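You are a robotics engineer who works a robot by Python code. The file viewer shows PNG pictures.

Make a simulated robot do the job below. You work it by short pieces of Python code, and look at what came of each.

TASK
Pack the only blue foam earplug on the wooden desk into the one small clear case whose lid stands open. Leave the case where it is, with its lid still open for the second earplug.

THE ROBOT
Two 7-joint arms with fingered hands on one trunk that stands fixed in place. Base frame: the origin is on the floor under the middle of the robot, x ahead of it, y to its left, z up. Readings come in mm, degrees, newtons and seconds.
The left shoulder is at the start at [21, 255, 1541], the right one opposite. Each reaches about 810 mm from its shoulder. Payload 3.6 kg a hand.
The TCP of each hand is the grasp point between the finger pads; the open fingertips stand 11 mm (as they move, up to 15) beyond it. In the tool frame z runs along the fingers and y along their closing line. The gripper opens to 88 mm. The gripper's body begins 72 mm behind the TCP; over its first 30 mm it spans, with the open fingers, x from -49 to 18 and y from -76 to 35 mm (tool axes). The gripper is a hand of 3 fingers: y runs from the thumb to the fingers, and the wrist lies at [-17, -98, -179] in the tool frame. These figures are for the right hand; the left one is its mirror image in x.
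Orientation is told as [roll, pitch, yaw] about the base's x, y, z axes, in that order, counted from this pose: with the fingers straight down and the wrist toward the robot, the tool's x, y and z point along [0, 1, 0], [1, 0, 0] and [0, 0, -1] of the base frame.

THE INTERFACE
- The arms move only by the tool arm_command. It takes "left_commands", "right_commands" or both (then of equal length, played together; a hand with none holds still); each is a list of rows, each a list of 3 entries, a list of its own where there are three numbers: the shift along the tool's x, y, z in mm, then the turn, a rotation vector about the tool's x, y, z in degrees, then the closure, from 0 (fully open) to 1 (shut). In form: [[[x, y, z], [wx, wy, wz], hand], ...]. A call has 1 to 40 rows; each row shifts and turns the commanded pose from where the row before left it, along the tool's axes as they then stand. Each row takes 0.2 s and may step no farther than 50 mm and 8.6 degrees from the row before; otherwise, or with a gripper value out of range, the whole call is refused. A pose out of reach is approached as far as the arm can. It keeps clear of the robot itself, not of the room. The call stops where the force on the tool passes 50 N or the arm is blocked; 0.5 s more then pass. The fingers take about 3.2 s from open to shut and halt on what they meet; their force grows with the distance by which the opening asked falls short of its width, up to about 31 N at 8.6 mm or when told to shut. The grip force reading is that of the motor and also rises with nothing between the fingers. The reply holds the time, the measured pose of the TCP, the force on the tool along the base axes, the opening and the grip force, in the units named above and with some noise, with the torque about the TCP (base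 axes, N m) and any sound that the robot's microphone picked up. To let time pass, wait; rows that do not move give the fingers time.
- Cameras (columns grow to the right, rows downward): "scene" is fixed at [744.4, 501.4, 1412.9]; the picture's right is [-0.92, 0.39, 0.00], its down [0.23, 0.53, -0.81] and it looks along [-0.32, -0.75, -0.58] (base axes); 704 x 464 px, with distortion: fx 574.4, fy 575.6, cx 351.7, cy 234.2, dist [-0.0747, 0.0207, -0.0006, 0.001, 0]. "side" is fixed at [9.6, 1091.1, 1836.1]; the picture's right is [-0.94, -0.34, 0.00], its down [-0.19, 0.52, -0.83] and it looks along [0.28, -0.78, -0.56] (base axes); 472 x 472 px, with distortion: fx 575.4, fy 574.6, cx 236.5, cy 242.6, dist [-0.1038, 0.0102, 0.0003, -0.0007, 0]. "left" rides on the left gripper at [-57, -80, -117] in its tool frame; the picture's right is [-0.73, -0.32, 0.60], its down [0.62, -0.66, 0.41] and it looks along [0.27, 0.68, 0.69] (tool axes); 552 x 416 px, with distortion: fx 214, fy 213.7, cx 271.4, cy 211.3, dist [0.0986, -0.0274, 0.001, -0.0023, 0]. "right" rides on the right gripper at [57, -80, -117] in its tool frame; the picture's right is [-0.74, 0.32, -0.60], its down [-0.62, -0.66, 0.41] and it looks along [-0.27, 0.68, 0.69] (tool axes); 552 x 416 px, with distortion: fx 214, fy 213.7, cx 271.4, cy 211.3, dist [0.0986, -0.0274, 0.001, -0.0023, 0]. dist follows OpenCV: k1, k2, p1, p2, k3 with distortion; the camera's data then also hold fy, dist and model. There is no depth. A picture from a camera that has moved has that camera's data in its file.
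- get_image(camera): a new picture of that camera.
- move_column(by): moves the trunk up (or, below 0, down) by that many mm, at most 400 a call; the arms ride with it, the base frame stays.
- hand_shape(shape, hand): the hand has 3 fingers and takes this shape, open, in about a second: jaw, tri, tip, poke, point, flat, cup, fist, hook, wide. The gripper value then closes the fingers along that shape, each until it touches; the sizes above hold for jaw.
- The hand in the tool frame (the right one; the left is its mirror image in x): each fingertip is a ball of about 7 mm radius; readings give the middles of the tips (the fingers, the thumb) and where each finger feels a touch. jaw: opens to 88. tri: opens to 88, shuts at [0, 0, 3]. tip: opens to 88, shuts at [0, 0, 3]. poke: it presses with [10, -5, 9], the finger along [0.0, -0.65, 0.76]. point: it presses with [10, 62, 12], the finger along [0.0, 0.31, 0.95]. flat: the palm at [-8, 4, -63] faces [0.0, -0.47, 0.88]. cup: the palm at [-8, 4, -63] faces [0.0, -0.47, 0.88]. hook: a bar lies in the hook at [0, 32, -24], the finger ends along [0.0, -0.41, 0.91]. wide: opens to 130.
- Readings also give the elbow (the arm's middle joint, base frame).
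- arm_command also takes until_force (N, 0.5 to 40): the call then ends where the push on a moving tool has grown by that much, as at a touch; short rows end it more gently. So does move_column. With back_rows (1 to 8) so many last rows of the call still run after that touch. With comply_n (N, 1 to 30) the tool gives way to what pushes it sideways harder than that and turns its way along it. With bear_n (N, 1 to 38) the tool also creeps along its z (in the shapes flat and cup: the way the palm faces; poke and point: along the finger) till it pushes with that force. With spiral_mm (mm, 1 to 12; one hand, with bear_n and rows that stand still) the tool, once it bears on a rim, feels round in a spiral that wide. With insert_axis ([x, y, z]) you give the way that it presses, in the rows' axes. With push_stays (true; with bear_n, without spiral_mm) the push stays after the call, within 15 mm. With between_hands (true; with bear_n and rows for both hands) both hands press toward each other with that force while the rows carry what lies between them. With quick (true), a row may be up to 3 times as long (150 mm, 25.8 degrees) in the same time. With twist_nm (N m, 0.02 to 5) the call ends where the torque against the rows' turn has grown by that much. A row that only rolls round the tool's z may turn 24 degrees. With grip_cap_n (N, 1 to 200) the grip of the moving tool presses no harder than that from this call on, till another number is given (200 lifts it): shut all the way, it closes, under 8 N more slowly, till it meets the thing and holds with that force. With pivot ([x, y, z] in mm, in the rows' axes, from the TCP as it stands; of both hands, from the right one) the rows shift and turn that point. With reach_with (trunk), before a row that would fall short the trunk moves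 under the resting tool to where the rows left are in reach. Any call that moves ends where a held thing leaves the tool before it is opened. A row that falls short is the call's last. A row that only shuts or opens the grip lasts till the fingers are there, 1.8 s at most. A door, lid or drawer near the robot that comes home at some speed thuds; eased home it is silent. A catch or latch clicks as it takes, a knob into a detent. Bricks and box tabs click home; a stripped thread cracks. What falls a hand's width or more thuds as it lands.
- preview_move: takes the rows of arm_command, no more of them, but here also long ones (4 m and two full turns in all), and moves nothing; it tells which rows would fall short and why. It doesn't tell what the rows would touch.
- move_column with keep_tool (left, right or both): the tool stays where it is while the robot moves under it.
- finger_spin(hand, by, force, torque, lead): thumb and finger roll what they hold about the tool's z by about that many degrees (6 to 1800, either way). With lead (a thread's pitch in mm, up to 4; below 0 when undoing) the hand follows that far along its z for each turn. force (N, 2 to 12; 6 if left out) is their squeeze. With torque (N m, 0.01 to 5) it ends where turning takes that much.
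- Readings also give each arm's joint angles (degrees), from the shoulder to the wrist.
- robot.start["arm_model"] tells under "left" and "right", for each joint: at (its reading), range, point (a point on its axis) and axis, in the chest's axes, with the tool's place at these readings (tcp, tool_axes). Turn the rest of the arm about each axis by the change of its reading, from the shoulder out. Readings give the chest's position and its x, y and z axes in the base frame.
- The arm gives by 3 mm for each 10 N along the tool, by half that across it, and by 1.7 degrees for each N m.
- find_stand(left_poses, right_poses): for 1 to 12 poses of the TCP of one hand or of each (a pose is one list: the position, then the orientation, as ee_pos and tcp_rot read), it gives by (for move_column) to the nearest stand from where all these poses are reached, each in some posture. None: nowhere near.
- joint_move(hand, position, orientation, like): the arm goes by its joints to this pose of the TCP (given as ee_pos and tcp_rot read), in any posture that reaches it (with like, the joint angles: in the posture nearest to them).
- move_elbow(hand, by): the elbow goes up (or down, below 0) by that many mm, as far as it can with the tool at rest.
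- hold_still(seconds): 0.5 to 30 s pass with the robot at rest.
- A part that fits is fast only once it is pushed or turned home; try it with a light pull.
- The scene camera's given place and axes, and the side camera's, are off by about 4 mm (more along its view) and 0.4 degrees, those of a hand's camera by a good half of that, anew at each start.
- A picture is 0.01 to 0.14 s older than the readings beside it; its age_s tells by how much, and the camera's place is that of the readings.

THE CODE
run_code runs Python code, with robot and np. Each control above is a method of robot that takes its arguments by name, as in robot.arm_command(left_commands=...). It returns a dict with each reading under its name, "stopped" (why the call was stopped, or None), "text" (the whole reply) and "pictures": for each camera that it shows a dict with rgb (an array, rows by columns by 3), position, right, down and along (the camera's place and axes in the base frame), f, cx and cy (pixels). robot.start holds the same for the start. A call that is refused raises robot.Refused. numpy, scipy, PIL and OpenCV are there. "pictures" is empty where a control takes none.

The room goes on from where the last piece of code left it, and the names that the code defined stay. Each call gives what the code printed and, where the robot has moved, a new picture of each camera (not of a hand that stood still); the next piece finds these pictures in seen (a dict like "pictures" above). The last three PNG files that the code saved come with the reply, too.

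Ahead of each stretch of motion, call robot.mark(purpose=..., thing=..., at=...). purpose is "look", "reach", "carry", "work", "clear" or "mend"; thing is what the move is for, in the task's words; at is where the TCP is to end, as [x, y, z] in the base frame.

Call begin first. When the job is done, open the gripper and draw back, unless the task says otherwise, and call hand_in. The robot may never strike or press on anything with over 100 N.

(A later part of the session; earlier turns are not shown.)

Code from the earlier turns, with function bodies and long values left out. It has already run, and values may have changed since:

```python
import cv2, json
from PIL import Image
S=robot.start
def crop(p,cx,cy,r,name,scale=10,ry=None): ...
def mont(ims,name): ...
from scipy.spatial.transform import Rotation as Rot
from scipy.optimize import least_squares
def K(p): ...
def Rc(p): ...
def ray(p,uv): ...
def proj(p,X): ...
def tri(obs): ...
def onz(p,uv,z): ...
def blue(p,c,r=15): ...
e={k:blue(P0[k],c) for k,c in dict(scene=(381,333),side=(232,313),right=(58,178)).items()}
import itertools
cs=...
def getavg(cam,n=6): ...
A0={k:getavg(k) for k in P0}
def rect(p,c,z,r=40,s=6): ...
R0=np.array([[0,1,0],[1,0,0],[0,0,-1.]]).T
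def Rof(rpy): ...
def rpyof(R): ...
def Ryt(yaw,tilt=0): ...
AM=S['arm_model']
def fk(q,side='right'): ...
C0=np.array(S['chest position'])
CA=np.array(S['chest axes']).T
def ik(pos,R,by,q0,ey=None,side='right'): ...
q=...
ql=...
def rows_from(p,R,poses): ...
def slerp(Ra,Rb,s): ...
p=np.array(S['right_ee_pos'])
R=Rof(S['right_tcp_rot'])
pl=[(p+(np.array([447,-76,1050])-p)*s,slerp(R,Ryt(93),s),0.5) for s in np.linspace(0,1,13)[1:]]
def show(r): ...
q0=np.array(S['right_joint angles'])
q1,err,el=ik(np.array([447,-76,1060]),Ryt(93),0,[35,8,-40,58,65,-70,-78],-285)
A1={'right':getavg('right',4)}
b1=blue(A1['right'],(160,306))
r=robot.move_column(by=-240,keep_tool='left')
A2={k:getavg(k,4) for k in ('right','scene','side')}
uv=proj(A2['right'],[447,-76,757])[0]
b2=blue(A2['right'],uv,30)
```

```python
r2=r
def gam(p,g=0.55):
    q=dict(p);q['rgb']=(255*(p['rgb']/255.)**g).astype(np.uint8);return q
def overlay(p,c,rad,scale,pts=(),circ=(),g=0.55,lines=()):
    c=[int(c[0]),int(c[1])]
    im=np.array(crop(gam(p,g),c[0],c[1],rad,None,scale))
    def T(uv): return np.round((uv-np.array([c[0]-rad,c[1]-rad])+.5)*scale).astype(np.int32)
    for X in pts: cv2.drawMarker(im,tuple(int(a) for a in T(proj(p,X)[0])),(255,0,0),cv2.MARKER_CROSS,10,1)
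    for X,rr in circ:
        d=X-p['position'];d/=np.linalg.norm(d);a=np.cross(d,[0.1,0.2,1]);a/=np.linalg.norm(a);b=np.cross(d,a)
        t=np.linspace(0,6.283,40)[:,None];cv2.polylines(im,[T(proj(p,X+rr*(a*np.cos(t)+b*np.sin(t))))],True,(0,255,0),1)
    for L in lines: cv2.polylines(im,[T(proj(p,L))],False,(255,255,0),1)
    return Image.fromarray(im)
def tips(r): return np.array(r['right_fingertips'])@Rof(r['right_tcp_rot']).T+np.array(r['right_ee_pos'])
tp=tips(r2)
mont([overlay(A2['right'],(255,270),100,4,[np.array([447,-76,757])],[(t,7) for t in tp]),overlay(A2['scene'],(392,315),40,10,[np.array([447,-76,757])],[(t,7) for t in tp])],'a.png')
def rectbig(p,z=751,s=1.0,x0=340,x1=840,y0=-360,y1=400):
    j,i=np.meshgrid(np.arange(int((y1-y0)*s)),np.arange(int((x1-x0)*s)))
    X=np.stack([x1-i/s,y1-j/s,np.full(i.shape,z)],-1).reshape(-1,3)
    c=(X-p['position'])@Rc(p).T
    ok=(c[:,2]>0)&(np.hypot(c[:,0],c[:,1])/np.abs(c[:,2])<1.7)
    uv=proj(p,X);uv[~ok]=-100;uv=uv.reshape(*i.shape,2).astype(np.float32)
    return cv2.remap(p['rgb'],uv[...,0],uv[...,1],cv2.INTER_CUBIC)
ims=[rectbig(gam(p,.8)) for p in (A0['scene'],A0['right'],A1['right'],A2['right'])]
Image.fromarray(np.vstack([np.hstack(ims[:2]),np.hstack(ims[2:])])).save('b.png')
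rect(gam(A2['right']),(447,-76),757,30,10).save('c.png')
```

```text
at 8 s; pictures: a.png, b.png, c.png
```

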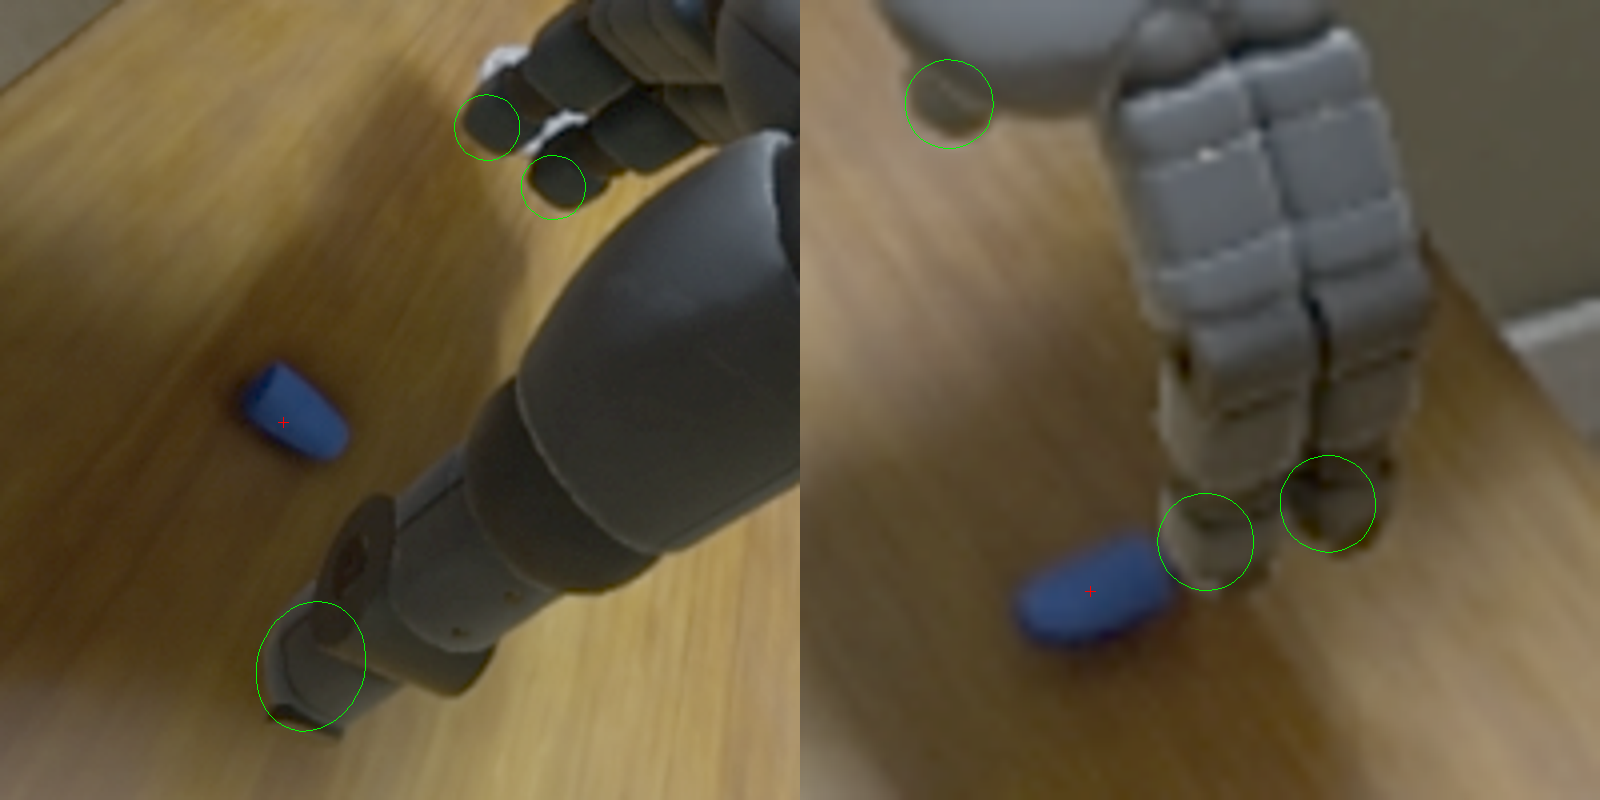

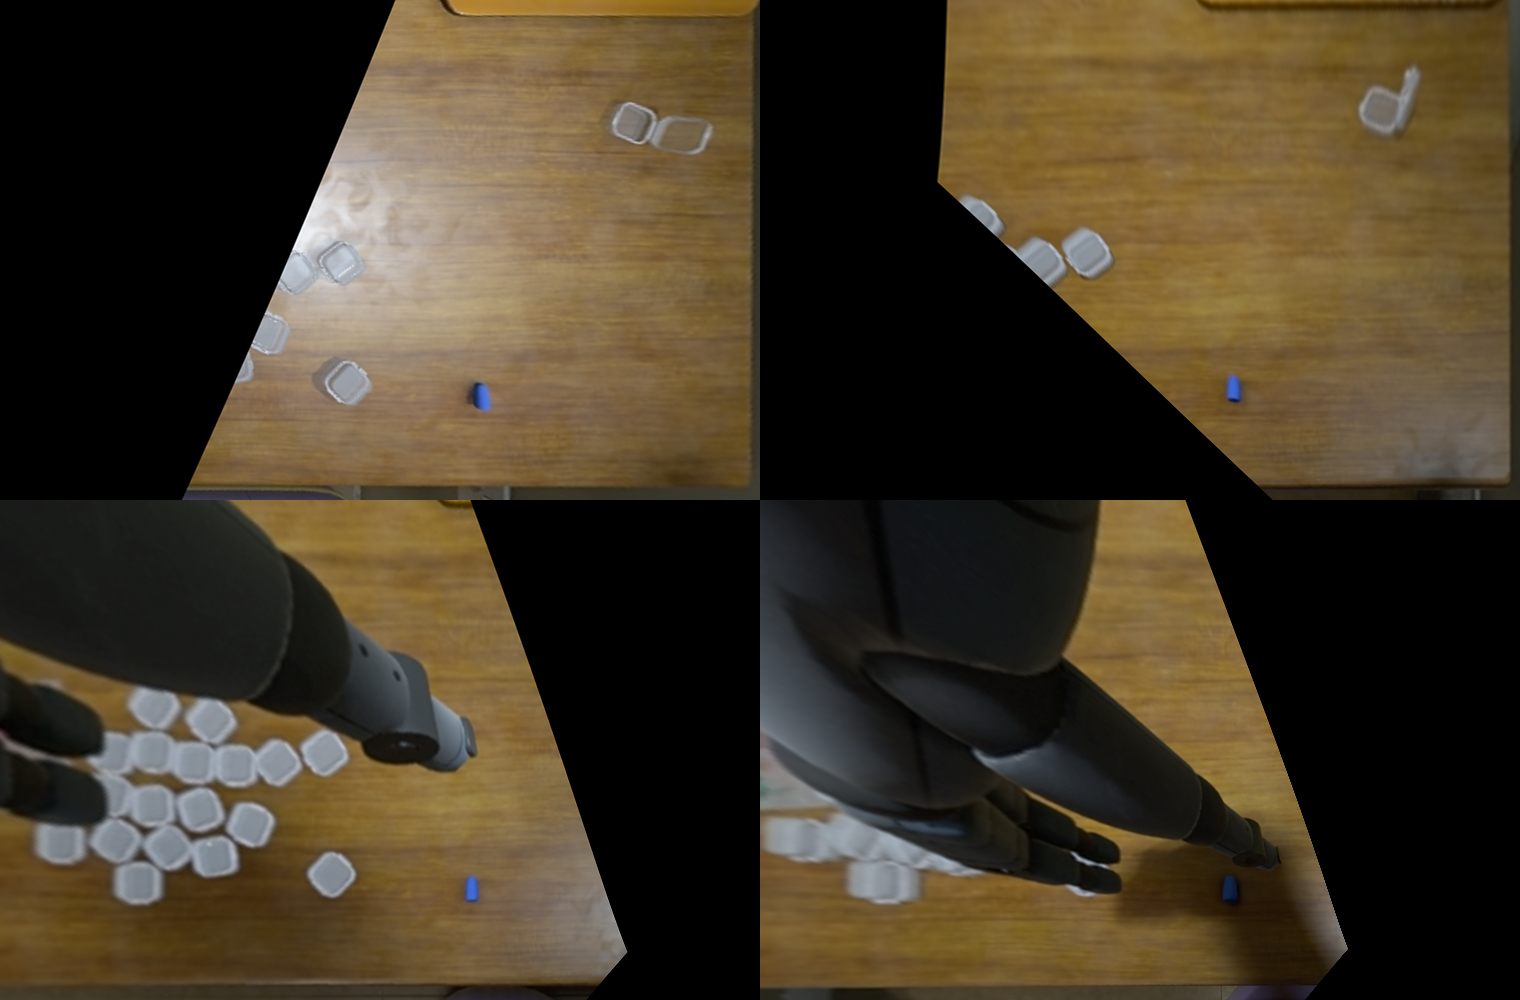

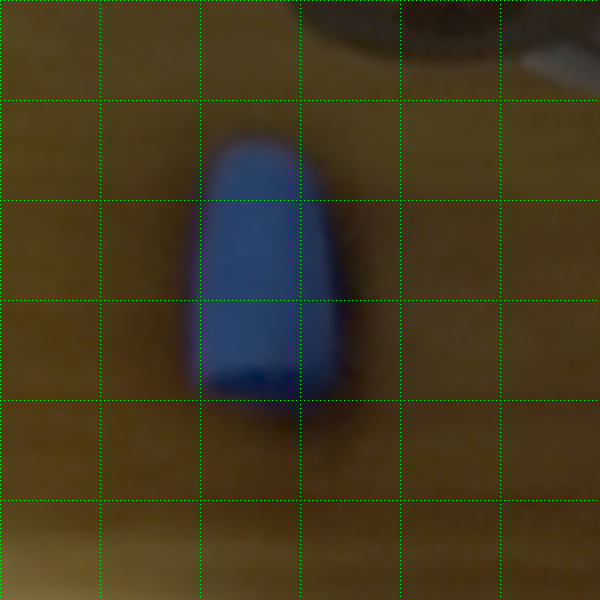

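```python
from scipy.ndimage import gaussian_filter as gf
def adj(p,d):
    # d: shift (mm) and rotation (deg) in camera axes
    q=dict(p);R=Rc(p);q['position']=np.array(p['position'])+R.T@d[:3]
    R2=Rot.from_rotvec(np.radians(d[3:])).as_matrix()@R
    q['right'],q['down'],q['along']=R2;return q
GX1,GY1=840,400
def tex(p,z):
    im=rectbig(p,z).astype(float)
    wood=(im[...,0]>im[...,2]*1.25+3)&(im[...,0]>45)&(im[...,0]>im[...,1]*1.1)
    wood[:26]=False;wood[478:]=False;wood[:,742:]=False
    wood[60:165,595:720]=False;wood[365:420,455:500]=False
    wood=cv2.erode(wood.astype(np.uint8),np.ones((13,13)))>0
    g=np.log(im[...,:2].sum(-1)+5);w=wood.astype(float)
    a=gf(g*w,1.3)/(gf(w,1.3)+1e-6)-gf(g*w,6)/(gf(w,6)+1e-6)
    return (a*w).astype(np.float32),wood
def matches(pa,pb,ta,tb,z,h=24,m=7,thr=0.6):
    out=[]
    for i in range(h+m,500-h-m,24):
        for j in range(h+m,760-h-m,24):
            if ta[1][i-h:i+h,j-h:j+h].mean()<.97 or tb[1][i-h:i+h,j-h:j+h].mean()<.97: continue
            c=cv2.matchTemplate(tb[0][i-h-m:i+h+m,j-h-m:j+h+m],ta[0][i-h:i+h,j-h:j+h],cv2.TM_CCOEFF_NORMED)
            u,v=np.unravel_index(c.argmax(),c.shape)
            if c.max()<thr or min(u,v)==0 or max(u,v)==2*m: continue
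            g=np.array([c[u+1,v]-c[u-1,v],c[u,v+1]-c[u,v-1]])/2
            hxy=(c[u+1,v+1]+c[u-1,v-1]-c[u+1,v-1]-c[u-1,v+1])/4
            H=np.array([[c[u+1,v]+c[u-1,v]-2*c[u,v],hxy],[hxy,c[u,v+1]+c[u,v-1]-2*c[u,v]]])
            d=-np.linalg.solve(H,g)
            if np.abs(d).max()>1: continue
            d+=[u-m,v-m]
            Xa=np.array([GX1-i,GY1-j,z]);Xb=Xa-[d[0],d[1],0]
            out.append((proj(pa,Xa)[0],proj(pb,Xb)[0],-d,c.max()))
    return out
def onzv(p,uv,z):
    n=cv2.undistortPointsIter(np.array(uv,float)[:,None],K(p),np.array(p['dist']),None,None,(3,50,1e-9))[:,0]
    d=np.c_[n,np.ones(len(n))]@Rc(p);o=np.array(p['position']);return o+d*((z-o[2])/d[:,2])[:,None]
V={'scene':('scene',A0['scene']),'side':('side',A0['side']),'l0':('left',A0['left']),'r0':('right',A0['right']),'r1':('right',A1['right']),'r2':('right',A2['right'])}
TX={};MM={}
def update():
    for k,v in V.items():
        if k not in TX: TX[k]=tex(v[1],751)
    for a,b in itertools.combinations(V,2):
        if (a,b) in MM: continue
        m=matches(V[a][1],V[b][1],TX[a],TX[b],751);MM[a,b]=m
        if m: print(a,b,len(m),np.median([x[2] for x in m],0).round(1),np.std([x[2] for x in m],0).round(1),np.mean([x[3] for x in m]).round(2))
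update()
cams=['scene','side','left','right']
def solve():
    vk=list(V)
    def unpack(x):
        D={c:x[1+6*i:7+6*i] for i,c in enumerate(cams)}
        E={k:x[25+6*i:31+6*i] for i,k in enumerate(vk)}
        return x[0],D,E,{k:adj(V[k][1],D[V[k][0]]+E[k]) for k in vk}
    def f(x):
        z,D,E,Q=unpack(x);res=[]
        for c in cams: res+=list(D[c]/(np.array([2.5,2.5,4,.25,.25,.25])*(1 if c in('scene','side') else .55)))
        for k in vk: res+=list(E[k]/np.array([.25,.25,.25,.04,.04,.04]))
        for (a,b),m in MM.items():
            if len(m)<3: continue
            d=(onzv(Q[a],[i[0] for i in m],z)-onzv(Q[b],[i[1] for i in m],z))[:,:2]/[0.5,1.3]
            d=d.ravel();res+=list(np.sign(d)*np.sqrt(np.log1p(d*d)))
        return np.array(res)
    x=np.zeros(25+6*len(vk));x[0]=751
    s=least_squares(f,x,diff_step=None,x_scale='jac');cov=np.linalg.inv(s.jac.T@s.jac)
    z,D,E,Q=unpack(s.x);print('desk z',z,np.sqrt(cov[0,0]),'rms',np.sqrt(np.mean(s.fun**2)))
    for i,c in enumerate(cams): print(c,D[c].round(2),np.sqrt(np.diag(cov))[1+6*i:7+6*i].round(2))
    return z,D,Q
zd,D,Q=solve()
print(tri([(Q['scene'],e['scene'][0]),(Q['side'],e['side'][0]),(Q['r0'],e['right'][0]),(Q['r1'],b1[0]),(Q['r2'],b2[0])]))
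print(tri([(Q['scene'],cs['scene']),(Q['side'],cs['side']),(Q['r0'],cs['right']),(Q['l0'],cs['left'])]))
mont([overlay(Q['r2'],(255,270),100,4,[],[(t,7) for t in tp]),overlay(adj(A2['scene'],D['scene']),(392,315),40,10,[],[(t,7) for t in tp])],'a.png')
```

```text
scene side 146 [0.2 3.2] [1.1 1.1] 0.91
scene r0 134 [3.7 2.2] [0.7 1. ] 0.93
scene r1 39 [4.4 4.1] [1.5 0.9] 0.95
scene r2 10 [1.  4.6] [1.5 0.8] 0.89
side r0 209 [ 3.7 -0.9] [1.  0.5] 0.95
side r1 27 [4.2 2.1] [0.9 0.9] 0.93
side r2 13 [5.5 2.6] [0.7 0.5] 0.92
l0 r0 101 [-5.8  1.2] [0.6 0.5] 0.97
l0 r1 33 [-3.3  4.2] [1.  0.5] 0.95
l0 r2 26 [-3.8  4.7] [0.7 0.6] 0.95
r0 r1 36 [2.3 2.6] [0.7 0.5] 0.97
r0 r2 26 [2.3 3.6] [0.7 0.5] 0.97
r1 r2 25 [-1.   0.8] [0.3 0.5] 0.95
desk z 750.5533458356371 1.2587529062378955 rms 0.25570589863373167
scene [-1.62 -1.64 -2.92  0.21 -0.    0.26] [1.21 1.16 1.27 0.06 0.08 0.07]
side [ 0.47 -1.02 -8.89  0.02  0.04 -0.22] [1.64 1.41 2.06 0.06 0.07 0.06]
left [ 0.39  3.57 -3.92  0.15 -0.04 -0.1 ] [0.96 0.91 0.95 0.09 0.1  0.07]
right [-0.95  0.26  0.51  0.14  0.15 -0.21] [0.7  0.54 0.81 0.05 0.05 0.05]
(array([447.66705323, -74.39668006, 756.7337018 ]), [array([-0. , -0.2]), array([-0.1,  0.1]), array([-0.1, -0. ]), array([-0., -0.]), array([-0.2,  0.1])])
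(array([ 720.01836362, -221.20448004,  758.3273405 ]), [array([ 0.1, -0. ]), array([ 0. , -0.1]), array([0.2, 0.1]), array([-0.4,  0.3])])
at 8 s; pictures: a.png
```

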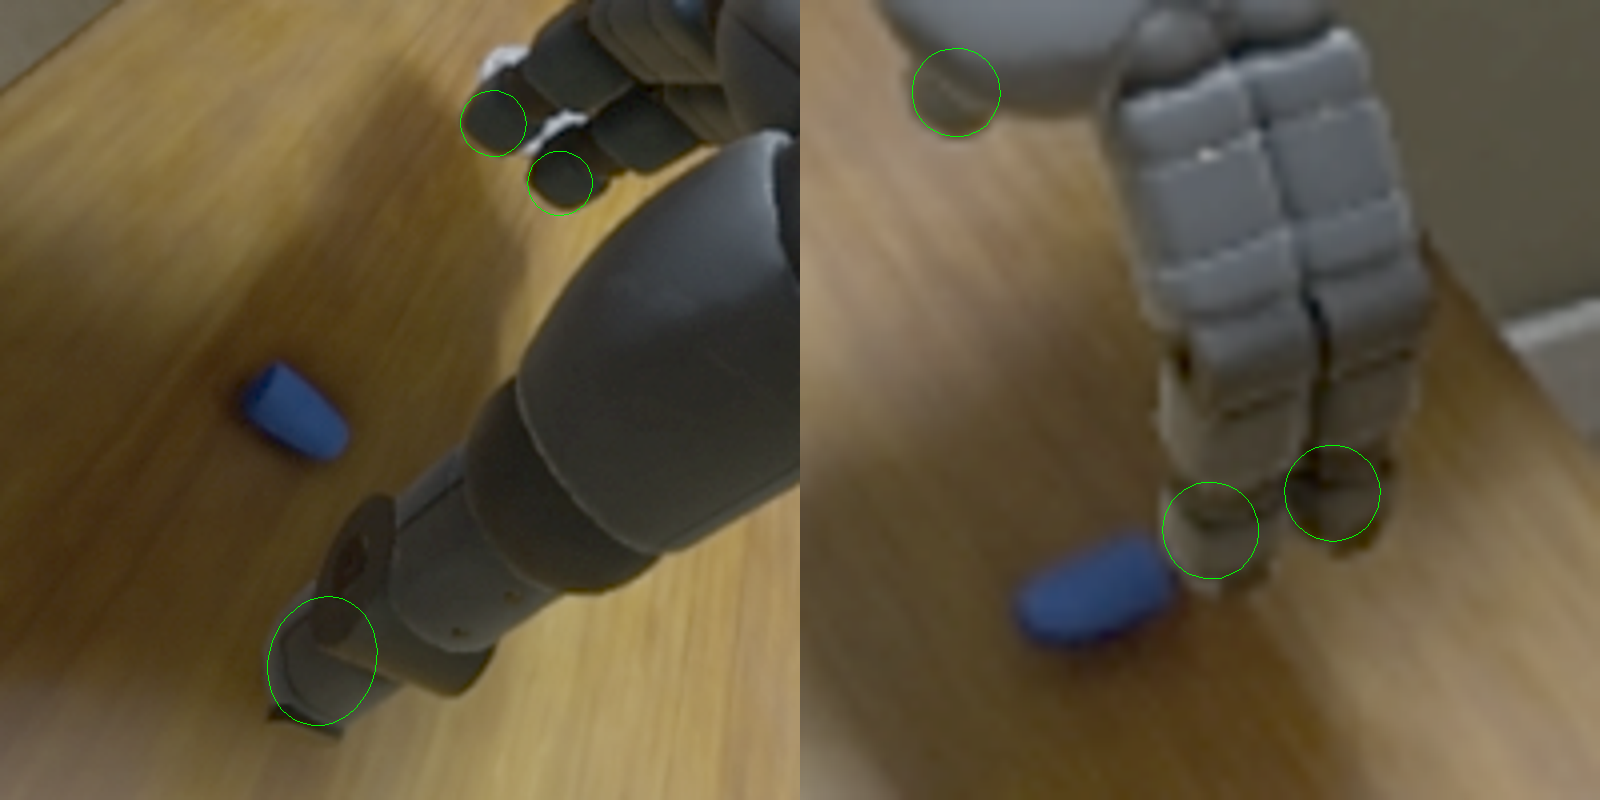

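```python
mont([rect(gam(Q[k]),(448,-74),756.5,20,10) for k in ('r0','r1','r2','scene')],'c.png')
cur={'p':np.array(r2['right_ee_pos']),'R':Rof(r2['right_tcp_rot']),'g':0.0}
def line(p2,R2,g2,n,ease=True):
    p,R,g=cur['p'],cur['R'],cur['g'];out=[]
    for t in np.linspace(0,1,n+1)[1:]:
        s=(0.5*t+0.5*(3*t*t-2*t**3)) if ease else t
        out.append((p+(np.array(p2)-p)*s,slerp(R,R2,s),g+(g2-g)*t))
    return out
def go(pl,**kw):
    r=robot.arm_command(right_commands=rows_from(cur['p'],cur['R'],pl),**kw)
    if r['stopped']: cur.update(p=np.array(r['right_ee_pos']),R=Rof(r['right_tcp_rot']),g=pl[-1][2])
    else: cur.update(p=np.array(pl[-1][0],float),R=pl[-1][1],g=pl[-1][2])
    show(r);return r
pl=line([447.7,-74.4,772],Ryt(92.5),0.66,10)
pl=[(a,b,min(0.66,0.1*(i+1))) for i,(a,b,c) in enumerate(pl)]
pv=robot.preview_move(right_commands=rows_from(cur['p'],cur['R'],pl+[(np.array([447.7,-74.4,760]),Ryt(92.5),.66)]));print(pv['text'])
if 'every row is in reach' in pv['text']:
    r3=go(pl)
    A3={k:getavg(k,4) for k in ('right','scene')}
    tp=tips(r3);print(tp)
    EP=np.array([447.7,-74.4,756.7])
    mont([overlay(adj(A3['right'],D['right']),(265,250),60,6,[EP],[(t,7) for t in tp]),overlay(adj(A3['scene'],D['scene']),(381,320),36,10,[EP],[(t,7) for t in tp])],'a.png')
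```

```text
every row is in reach
right fingertips at the last pose, as now bent (base frame): [[436.0, -24.0, 757.0], [456.0, -23.0, 757.0], [450.0, -125.0, 759.0]]
stopped None
  time 10.4
  left_ee_pos [565.9, 89.2, 1143.8]
  left_elbow [318.4, 306.9, 1175.4]
  right_ee_pos [448.3, -73.3, 771.2]
  right_tcp_rot [-0.1, 0.0, 92.9]
  right_ft_force [-0.2, -0.3, 0.1]
  right_moment [-0.02, -0.01, 0.04]
  right_gripper_width 29.8
  right_grasp_force 0.0
  right_shape tip
  right_fingertips [[10.0, 21.9, 2.6], [-9.7, 22.4, 3.8], [0.6, -22.0, 2.1]]
  right_joint angles [32.4, 7.0, -36.2, 54.5, 60.5, -66.4, -80.5]
  right_elbow [211.4, -276.3, 1040.7]
  right joints allow a turn about the tool's z of [70.0, -30.0]
  chest position [19.9, -0.7, 1301.6]
[[437.20936829 -51.93374512 768.58255068]
 [456.86090491 -50.43760008 767.41693547]
 [448.81747448 -95.30199614 769.098956  ]]
at 10 s; pictures: scene, right, side, c.png, a.png
```

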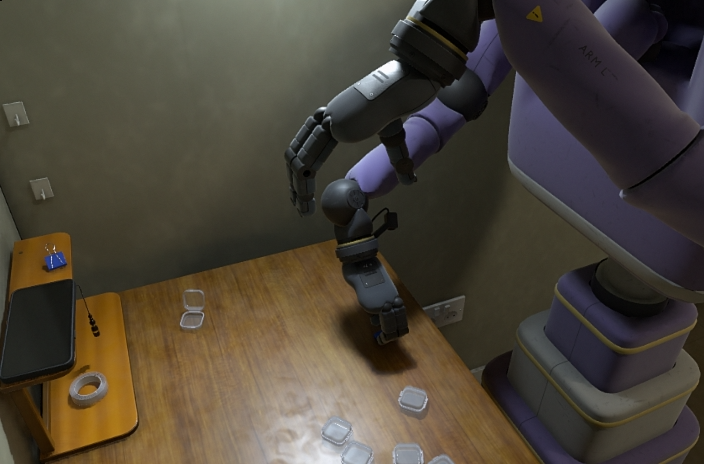

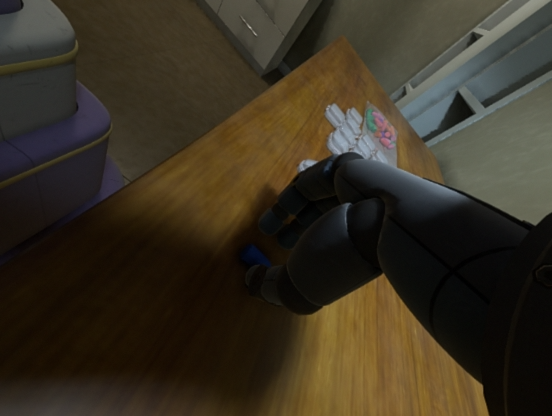

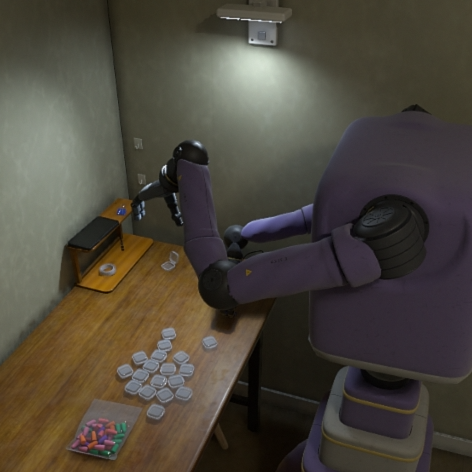

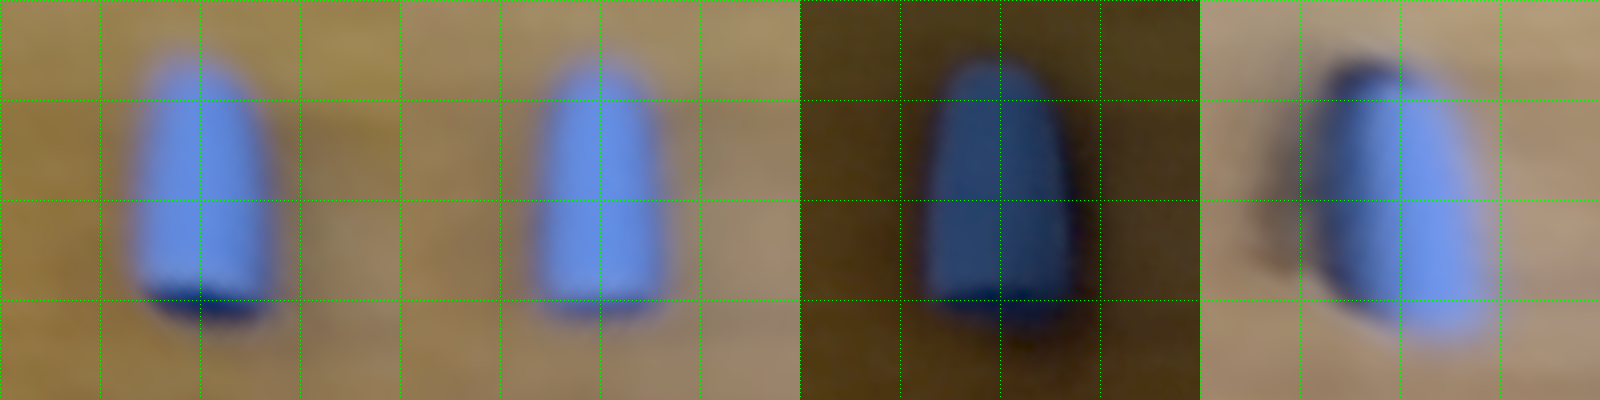

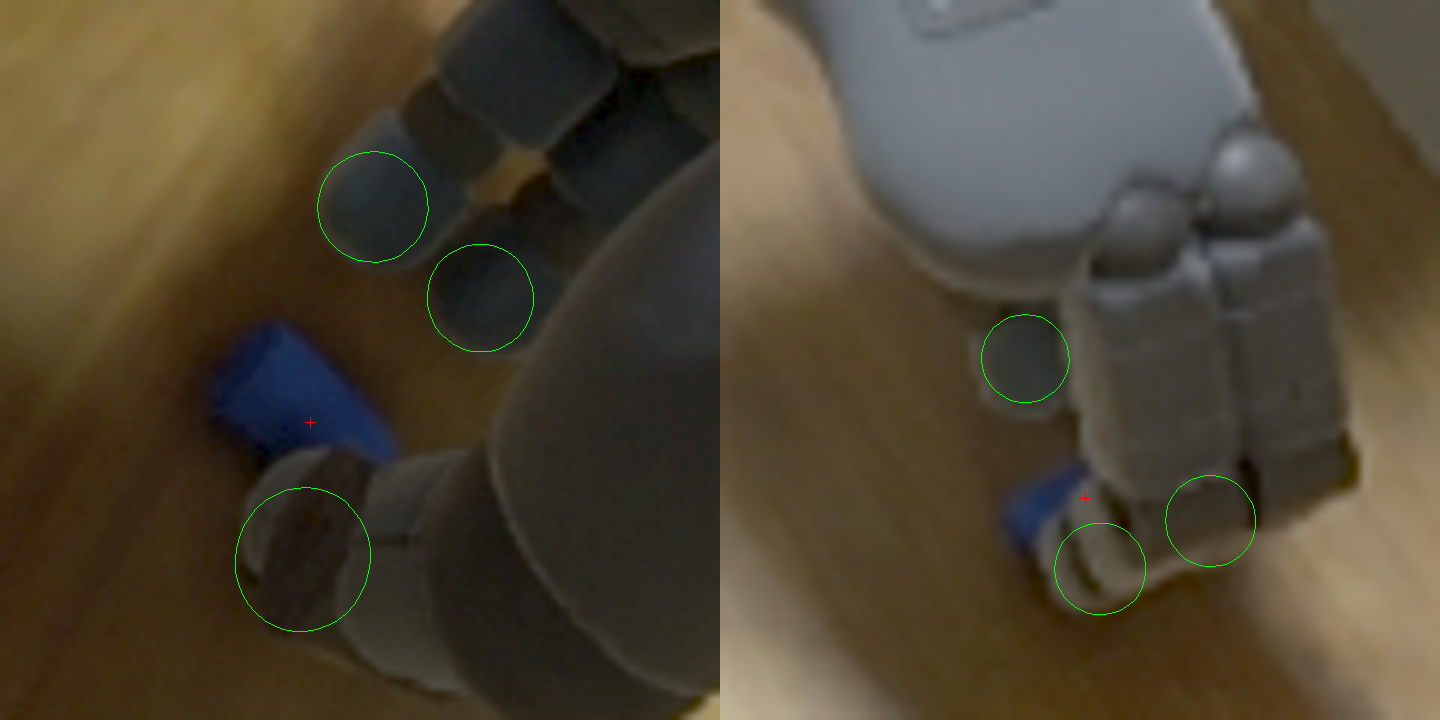

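```python
def sync(n=5):
    rs=[robot.get_image(camera='right') for i in range(n)]
    if 'right_ee_pos' in rs[0]:
        cur['p']=np.mean([x['right_ee_pos'] for x in rs],0);cur['R']=Rof(np.mean([x['right_tcp_rot'] for x in rs],0))
    else: print('no readings',rs[0].keys())
    print('at',cur['p'].round(2),rpyof(cur['R']).round(2))
cur.update(p=np.array(r3['right_ee_pos']),R=Rof(r3['right_tcp_rot']))
sync()
r4=go(line([447.7,-74.4,762.0],Ryt(89.5),0.76,4),until_force=2.5)
print(r4['text'][:300])
A4={k:getavg(k,4) for k in ('right','scene')}
tp=tips(r4);print(tp)
mont([overlay(adj(A4['right'],D['right']),(265,250),45,8,[EP],[(t,7) for t in tp]),overlay(adj(A4['scene'],D['scene']),(381,325),36,10,[EP],[(t,7) for t in tp])],'a.png')
```

```text
no readings dict_keys(['stopped', 'text', 'taken', 'pictures'])
at [448.3 -73.3 771.2] [-0.1  0.  92.9]
stopped None
  time 11.7
  left_ee_pos [565.8, 89.1, 1143.8]
  left_elbow [318.4, 306.9, 1175.4]
  right_ee_pos [448.1, -75.1, 762.1]
  right_tcp_rot [0.1, -0.1, 89.1]
  right_ft_force [-0.5, 0.0, 0.8]
  right_moment [-0.02, 0.01, -0.04]
  right_gripper_width 18.4
  right_grasp_force 0.0
  right_shape tip
  right_fingertips [[10.5, 17.0, 2.8], [-9.8, 17.5, 2.8], [-0.5, -18.7, 3.2]]
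  right_touch [None, None, [4.2, -20.4, 12.1]]
  right_joint angles [31.1, 7.0, -35.5, 54.5, 59.6, -63.9, -78.2]
  right_elbow [207.0, -277.0, 1038.8]
  right joints allow a turn about the tool's z of [60.0, -30.0]
  chest position [19.8, -0.8, 1301.7]
time: 11.7
left_ee_pos: [565.8, 89.1, 1143.8]
left_tcp_rot: [0.0, 0.1, 0.0]
left_ft_force: [0.0, 1.0, -1.0]
left_moment: [0.01, 0.0, 0.01]
left_gripper_width: 87.8
left_grasp_force: 0.1
left_shape: jaw
left_fingertips: [[-10.1, 51.5, 2.5], [9.9, 50.8, 3.5], [0.5, -51.3, 0.7]]
left_joint angles: [64.
[[437.86352528 -57.93226547 759.34800503]
 [458.16884462 -57.75112414 759.31344758]
 [448.30071456 -93.79984459 758.86649944]]
at 12 s; pictures: scene, right, side, a.png
```

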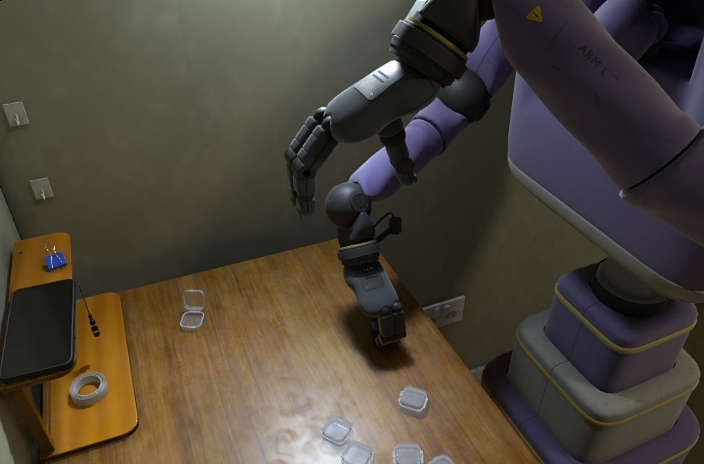

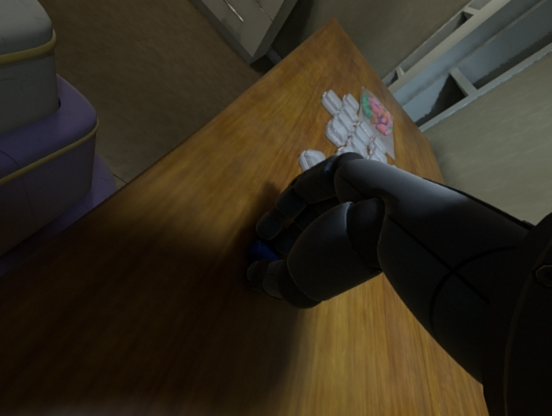

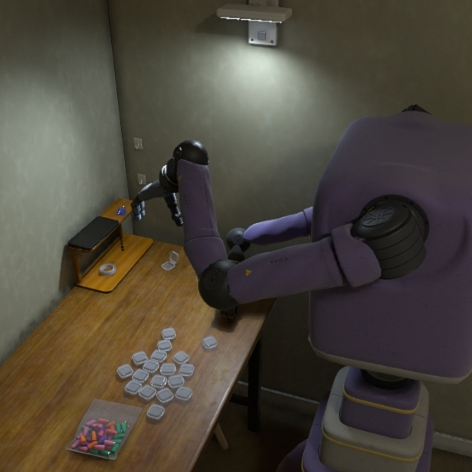

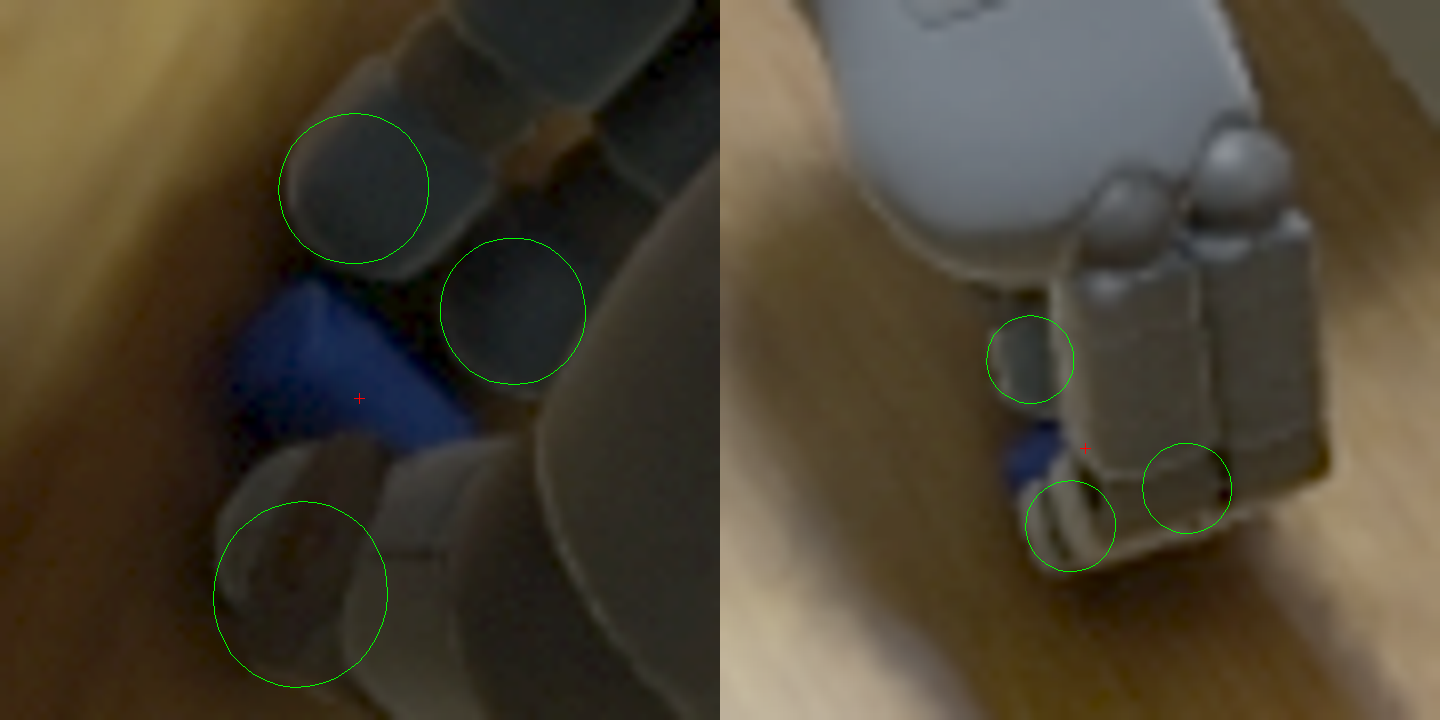

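```python
cur.update(p=np.array(r4['right_ee_pos']),R=Rof(r4['right_tcp_rot']))
pg=cur['p']+[-0.2,0.5,0.4]
r5=go([(pg,cur['R'],0.82),(pg,cur['R'],1.0),(pg,cur['R'],1.0)],grip_cap_n=4)
A5={k:getavg(k,4) for k in ('right','scene')}
tp=tips(r5);print(tp)
mont([overlay(adj(A5['right'],D['right']),(265,250),45,8,[EP],[(t,7) for t in tp]),overlay(adj(A5['scene'],D['scene']),(381,325),36,10,[EP],[(t,7) for t in tp])],'a.png')
```

```text
stopped None
  time 13.7
  left_ee_pos [565.8, 89.3, 1143.7]
  left_elbow [318.4, 306.9, 1175.4]
  right_ee_pos [446.9, -74.2, 763.3]
  right_tcp_rot [0.1, -0.3, 89.2]
  right_ft_force [0.2, -0.3, 1.5]
  right_mean force [-0.21, 0.36, 2.95]
  right_moment [-0.02, 0.02, -0.03]
  right_gripper_width 0.0
  right_grasp_force 3.5
  right_shape tip
  right_fingertips [[10.5, 4.7, 5.1], [-9.1, 5.7, 5.0], [-0.1, -7.8, 4.2]]
  right_touch [[9.5, 4.7, 13.2], [-10.4, 5.4, 12.9], None]
  right_joint angles [31.1, 7.0, -35.5, 54.5, 59.6, -63.9, -78.2]
  right_elbow [207.0, -277.0, 1038.8]
  right joints allow a turn about the tool's z of [60.0, -30.0]
  chest position [19.6, -0.6, 1301.7]
[[436.45813203 -69.32719078 758.2430124 ]
 [456.07032334 -68.60130716 758.31403888]
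 [446.88406398 -81.97843686 759.05904892]]
at 14 s; pictures: scene, right, side, a.png
```

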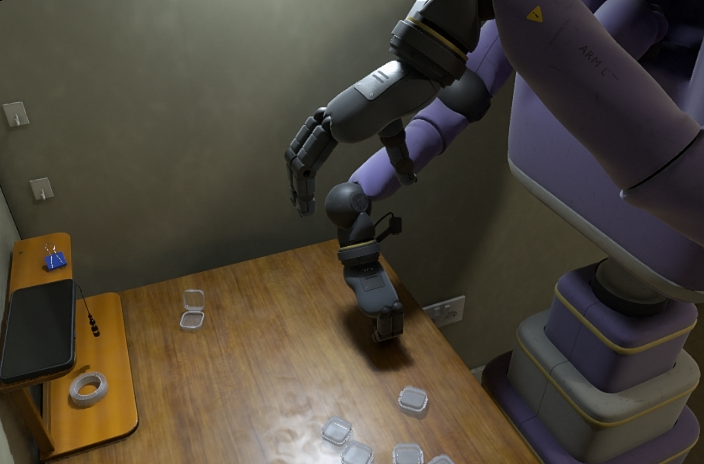

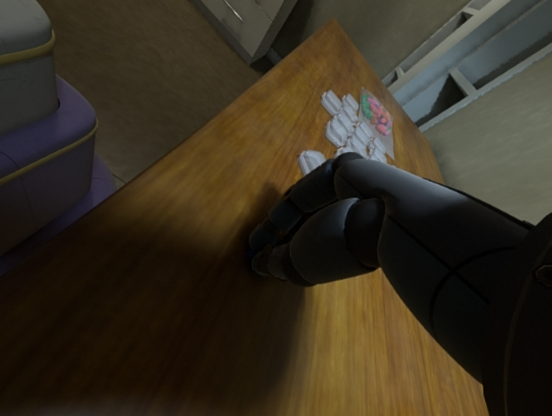

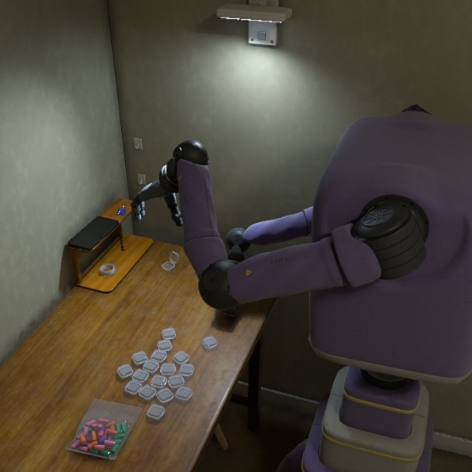

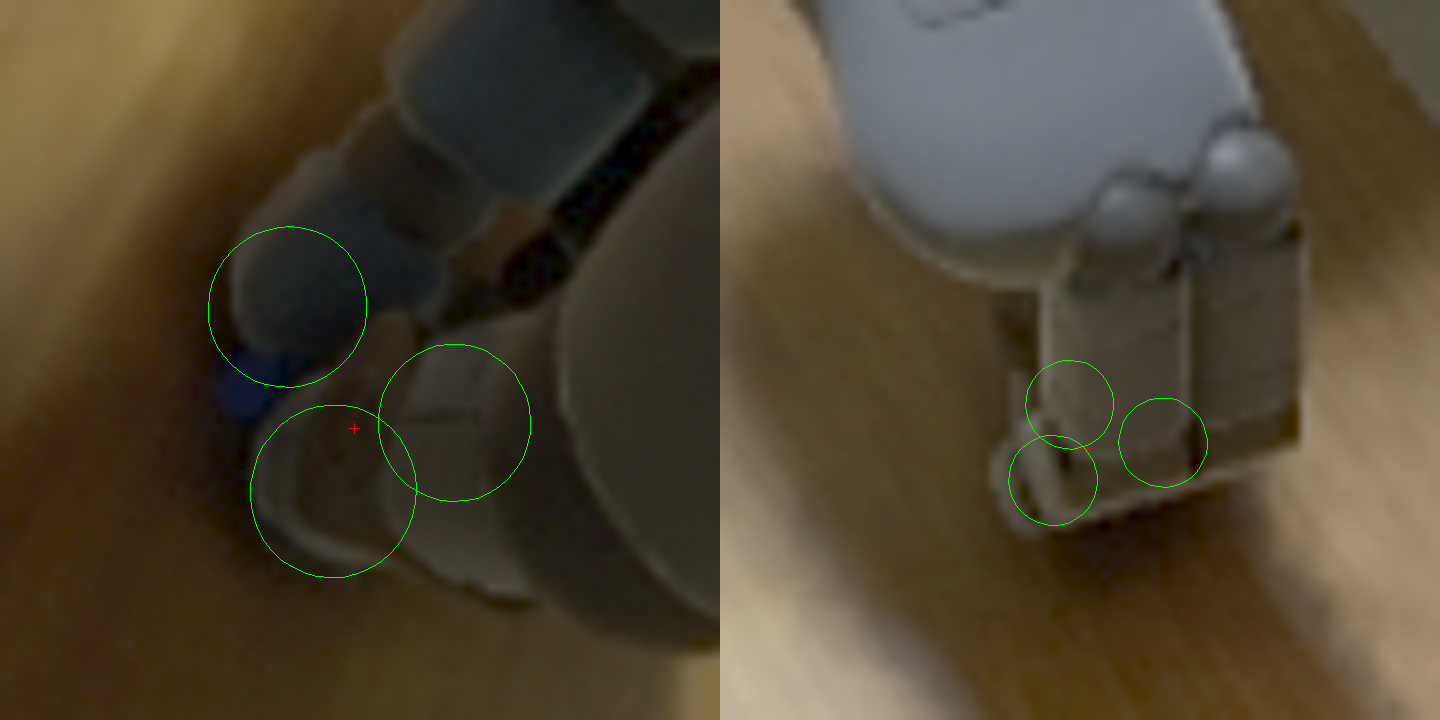

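```python
print(r5['text'])
cur.update(p=np.array(r5['right_ee_pos']),R=Rof(r5['right_tcp_rot']))
robot.mark(purpose='carry',thing='blue foam earplug',at=[720,-221,770])
r6=go(line([452,-77,800],Ryt(84),1.0,4))
A6={k:getavg(k,6) for k in ('right','scene','side')}
tp=tips(r6);print(tp)
mont([overlay(adj(A6['right'],D['right']),(255,260),45,8,[EP],[]),overlay(adj(A6['scene'],D['scene']),(381,315),36,10,[EP],[])],'a.png')
```

```text
time: 13.7
left_ee_pos: [565.8, 89.3, 1143.7]
left_tcp_rot: [0.0, 0.1, 0.0]
left_ft_force: [-0.1, 0.1, 0.3]
left_mean force: [0.08, 0.13, 0.13]
left_moment: [0.06, 0.0, -0.01]
left_gripper_width: 87.8
left_grasp_force: 0.1
left_shape: jaw
left_fingertips: [[-10.1, 51.5, 2.5], [9.9, 50.8, 3.5], [0.5, -51.3, 0.7]]
left_joint angles: [64.7, 13.5, -46.2, 93.7, 27.5, -101.5, 46.9]
left_elbow: [318.4, 306.9, 1175.4]
right_ee_pos: [446.9, -74.2, 763.3]
right_tcp_rot: [0.1, -0.3, 89.2]
right_ft_force: [0.2, -0.3, 1.5]
right_mean force: [-0.21, 0.36, 2.95]
right_moment: [-0.02, 0.02, -0.03]
right_gripper_width: 0.0
right_grasp_force: 3.5
right_shape: tip
right_fingertips: [[10.5, 4.7, 5.1], [-9.1, 5.7, 5.0], [-0.1, -7.8, 4.2]]
right_touch: [[9.5, 4.7, 13.2], [-10.4, 5.4, 12.9], -]
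right_joint angles: [31.1, 7.0, -35.5, 54.5, 59.6, -63.9, -78.2]
right_elbow: [207.0, -277.0, 1038.8]
right joints allow a turn about the tool's z of: [60.0, -30.0]
trunk travel left (down, up): [-442.0, 315.0]
chest position: [19.6, -0.6, 1301.7]
chest axes: [[0.9989, 0.0, -0.046], [0.0, 1.0, -0.0001], [0.046, 0.0001, 0.9989]]
stopped None
  time 15.0
  left_ee_pos [565.9, 89.1, 1143.8]
  left_elbow [318.4, 306.9, 1175.4]
  right_ee_pos [450.8, -77.6, 799.9]
  right_tcp_rot [-0.2, 0.0, 84.0]
  right_ft_force [-0.3, 0.4, -1.1]
  right_moment [0.0, 0.02, 0.01]
  right_gripper_width 0.0
  right_grasp_force 4.2
  right_shape tip
  right_fingertips [[10.5, 4.7, 5.1], [-9.1, 5.7, 5.0], [-0.1, -7.8, 4.2]]
  right_joint angles [28.6, 10.5, -34.7, 67.5, 56.0, -66.4, -65.9]
  right_elbow [195.0, -293.6, 1035.2]
  right joints allow a turn about the tool's z of [60.0, -50.0]
  chest position [19.8, -0.8, 1301.6]
[[440.86657229 -71.83006576 794.76337923]
 [460.463264   -72.88425278 794.93179539]
 [450.09870999 -85.36925603 795.70037465]]
at 15 s; pictures: scene, right, side, a.png
```

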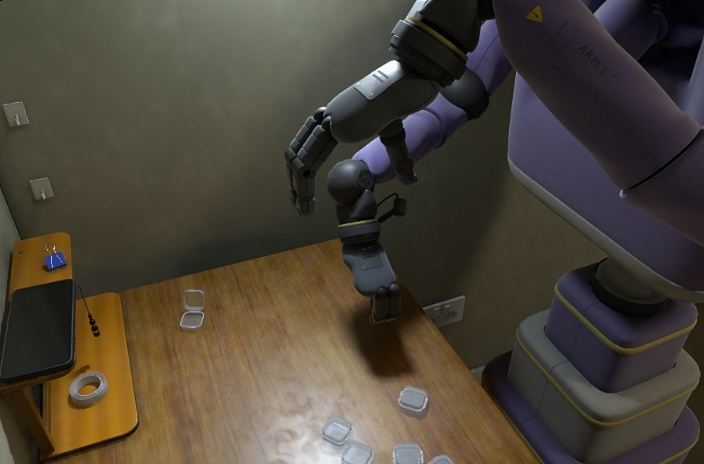

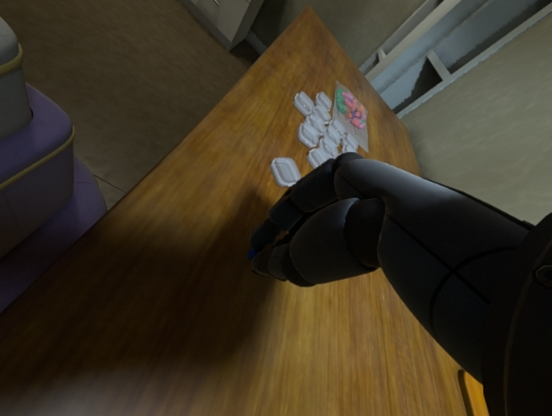

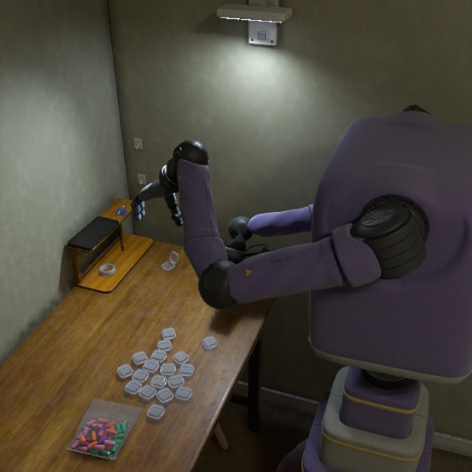

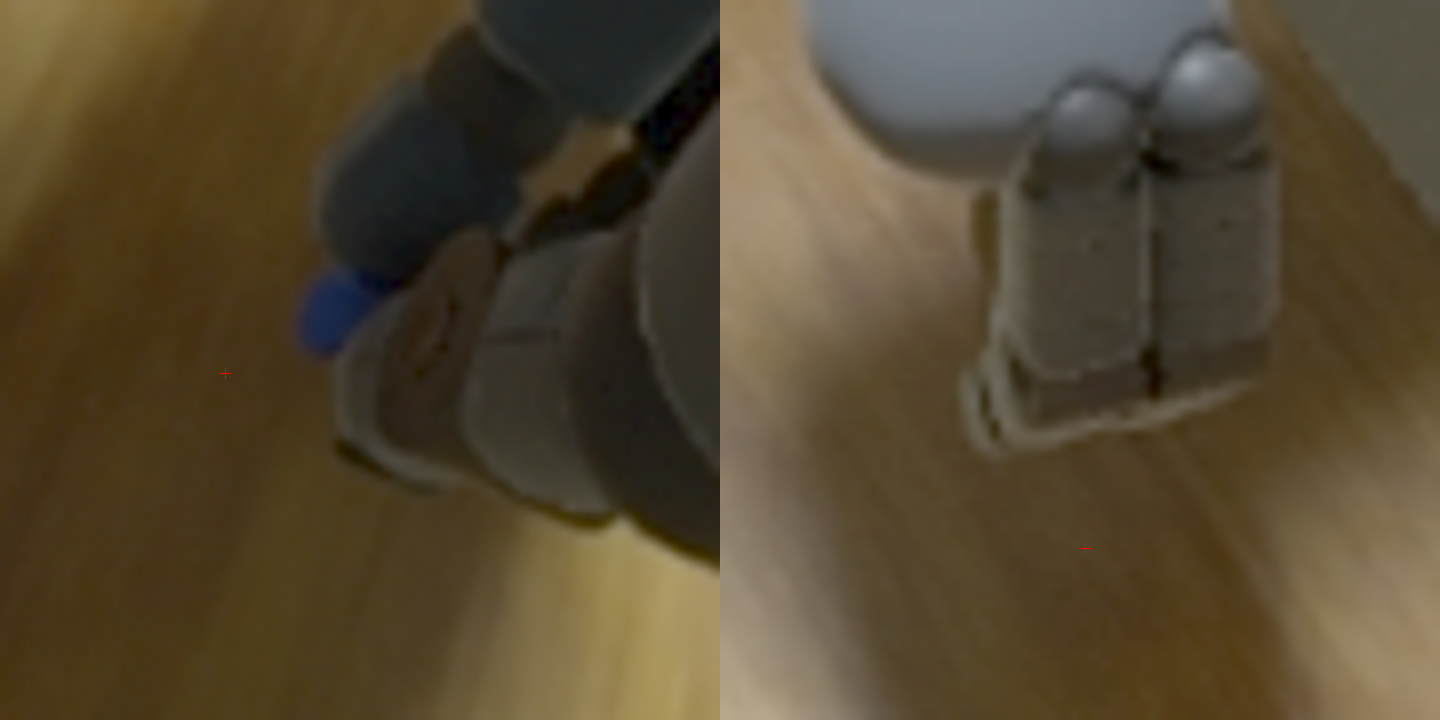

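```python
def intool(r,p,uv,axis,val):
    o,d=ray(p,uv);R=Rof(r['right_tcp_rot']);o=R.T@(o-r['right_ee_pos']);d=R.T@d
    return o+d*(val-o[axis])/d[axis]
for y in (-3,-1,1,3): print(intool(r6,adj(A6['right'],D['right']),(251.4,253.9),1,y).round(1))
cur.update(p=np.array(r6['right_ee_pos']),R=Rof(r6['right_tcp_rot']))
pl=line([635,-176,860],Ryt(-22,4),1.0,18)
pv=robot.preview_move(right_commands=rows_from(cur['p'],cur['R'],pl));print(pv['text'])
for a,b,c in pl[::3]:
    w=a+b@[-17,-98,-179];print(w.round(),np.linalg.norm(w-[36,-255,1302]).round())
if 'every row is in reach' in pv['text']:
    r7=go(pl)
    A7={k:getavg(k,6) for k in ('right','scene','side','left')}
    tp=tips(r7);c=np.array(r7['right_ee_pos'])
    mont([overlay(adj(A7[k],D[k]),proj(A7[k],c)[0],25,10,[],[]) for k in ('right','scene','left')],'a.png')
```

```text
[ 7.3 -3.  12.1]
[ 6.  -1.  15.4]
[ 4.7  1.  18.6]
[ 3.5  3.  21.9]
every row is in reach
right fingertips at the last pose, as now bent (base frame): [[645.0, -168.0, 855.0], [638.0, -187.0, 855.0], [629.0, -173.0, 855.0]]
[ 456. -180.  981.] 534.0
[ 455. -192.  989.] 527.0
[ 456. -196.  998.] 521.0
[ 465. -188. 1009.] 523.0
[ 485. -173. 1019.] 537.0
[ 511. -157. 1028.] 557.0
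stopped None
  time 18.9
  left_ee_pos [565.9, 89.2, 1143.8]
  left_elbow [318.4, 306.9, 1175.4]
  right_ee_pos [635.0, -174.2, 860.8]
  right_tcp_rot [-0.5, -4.2, -21.9]
  right_ft_force [0.9, -1.0, 0.0]
  right_moment [-0.01, -0.02, -0.04]
  right_gripper_width 0.0
  right_grasp_force 4.1
  right_shape tip
  right_fingertips [[10.5, 4.7, 5.1], [-9.1, 5.7, 5.0], [-0.6, -7.2, 4.3]]
  right_joint angles [40.7, -1.6, -23.1, 51.7, -18.0, -58.6, 50.1]
  right_elbow [250.7, -231.7, 1072.0]
  right joints allow a turn about the tool's z of [30.0, -70.0]
  chest position [20.2, -0.6, 1301.4]
at 19 s; pictures: scene, right, side, a.png
```

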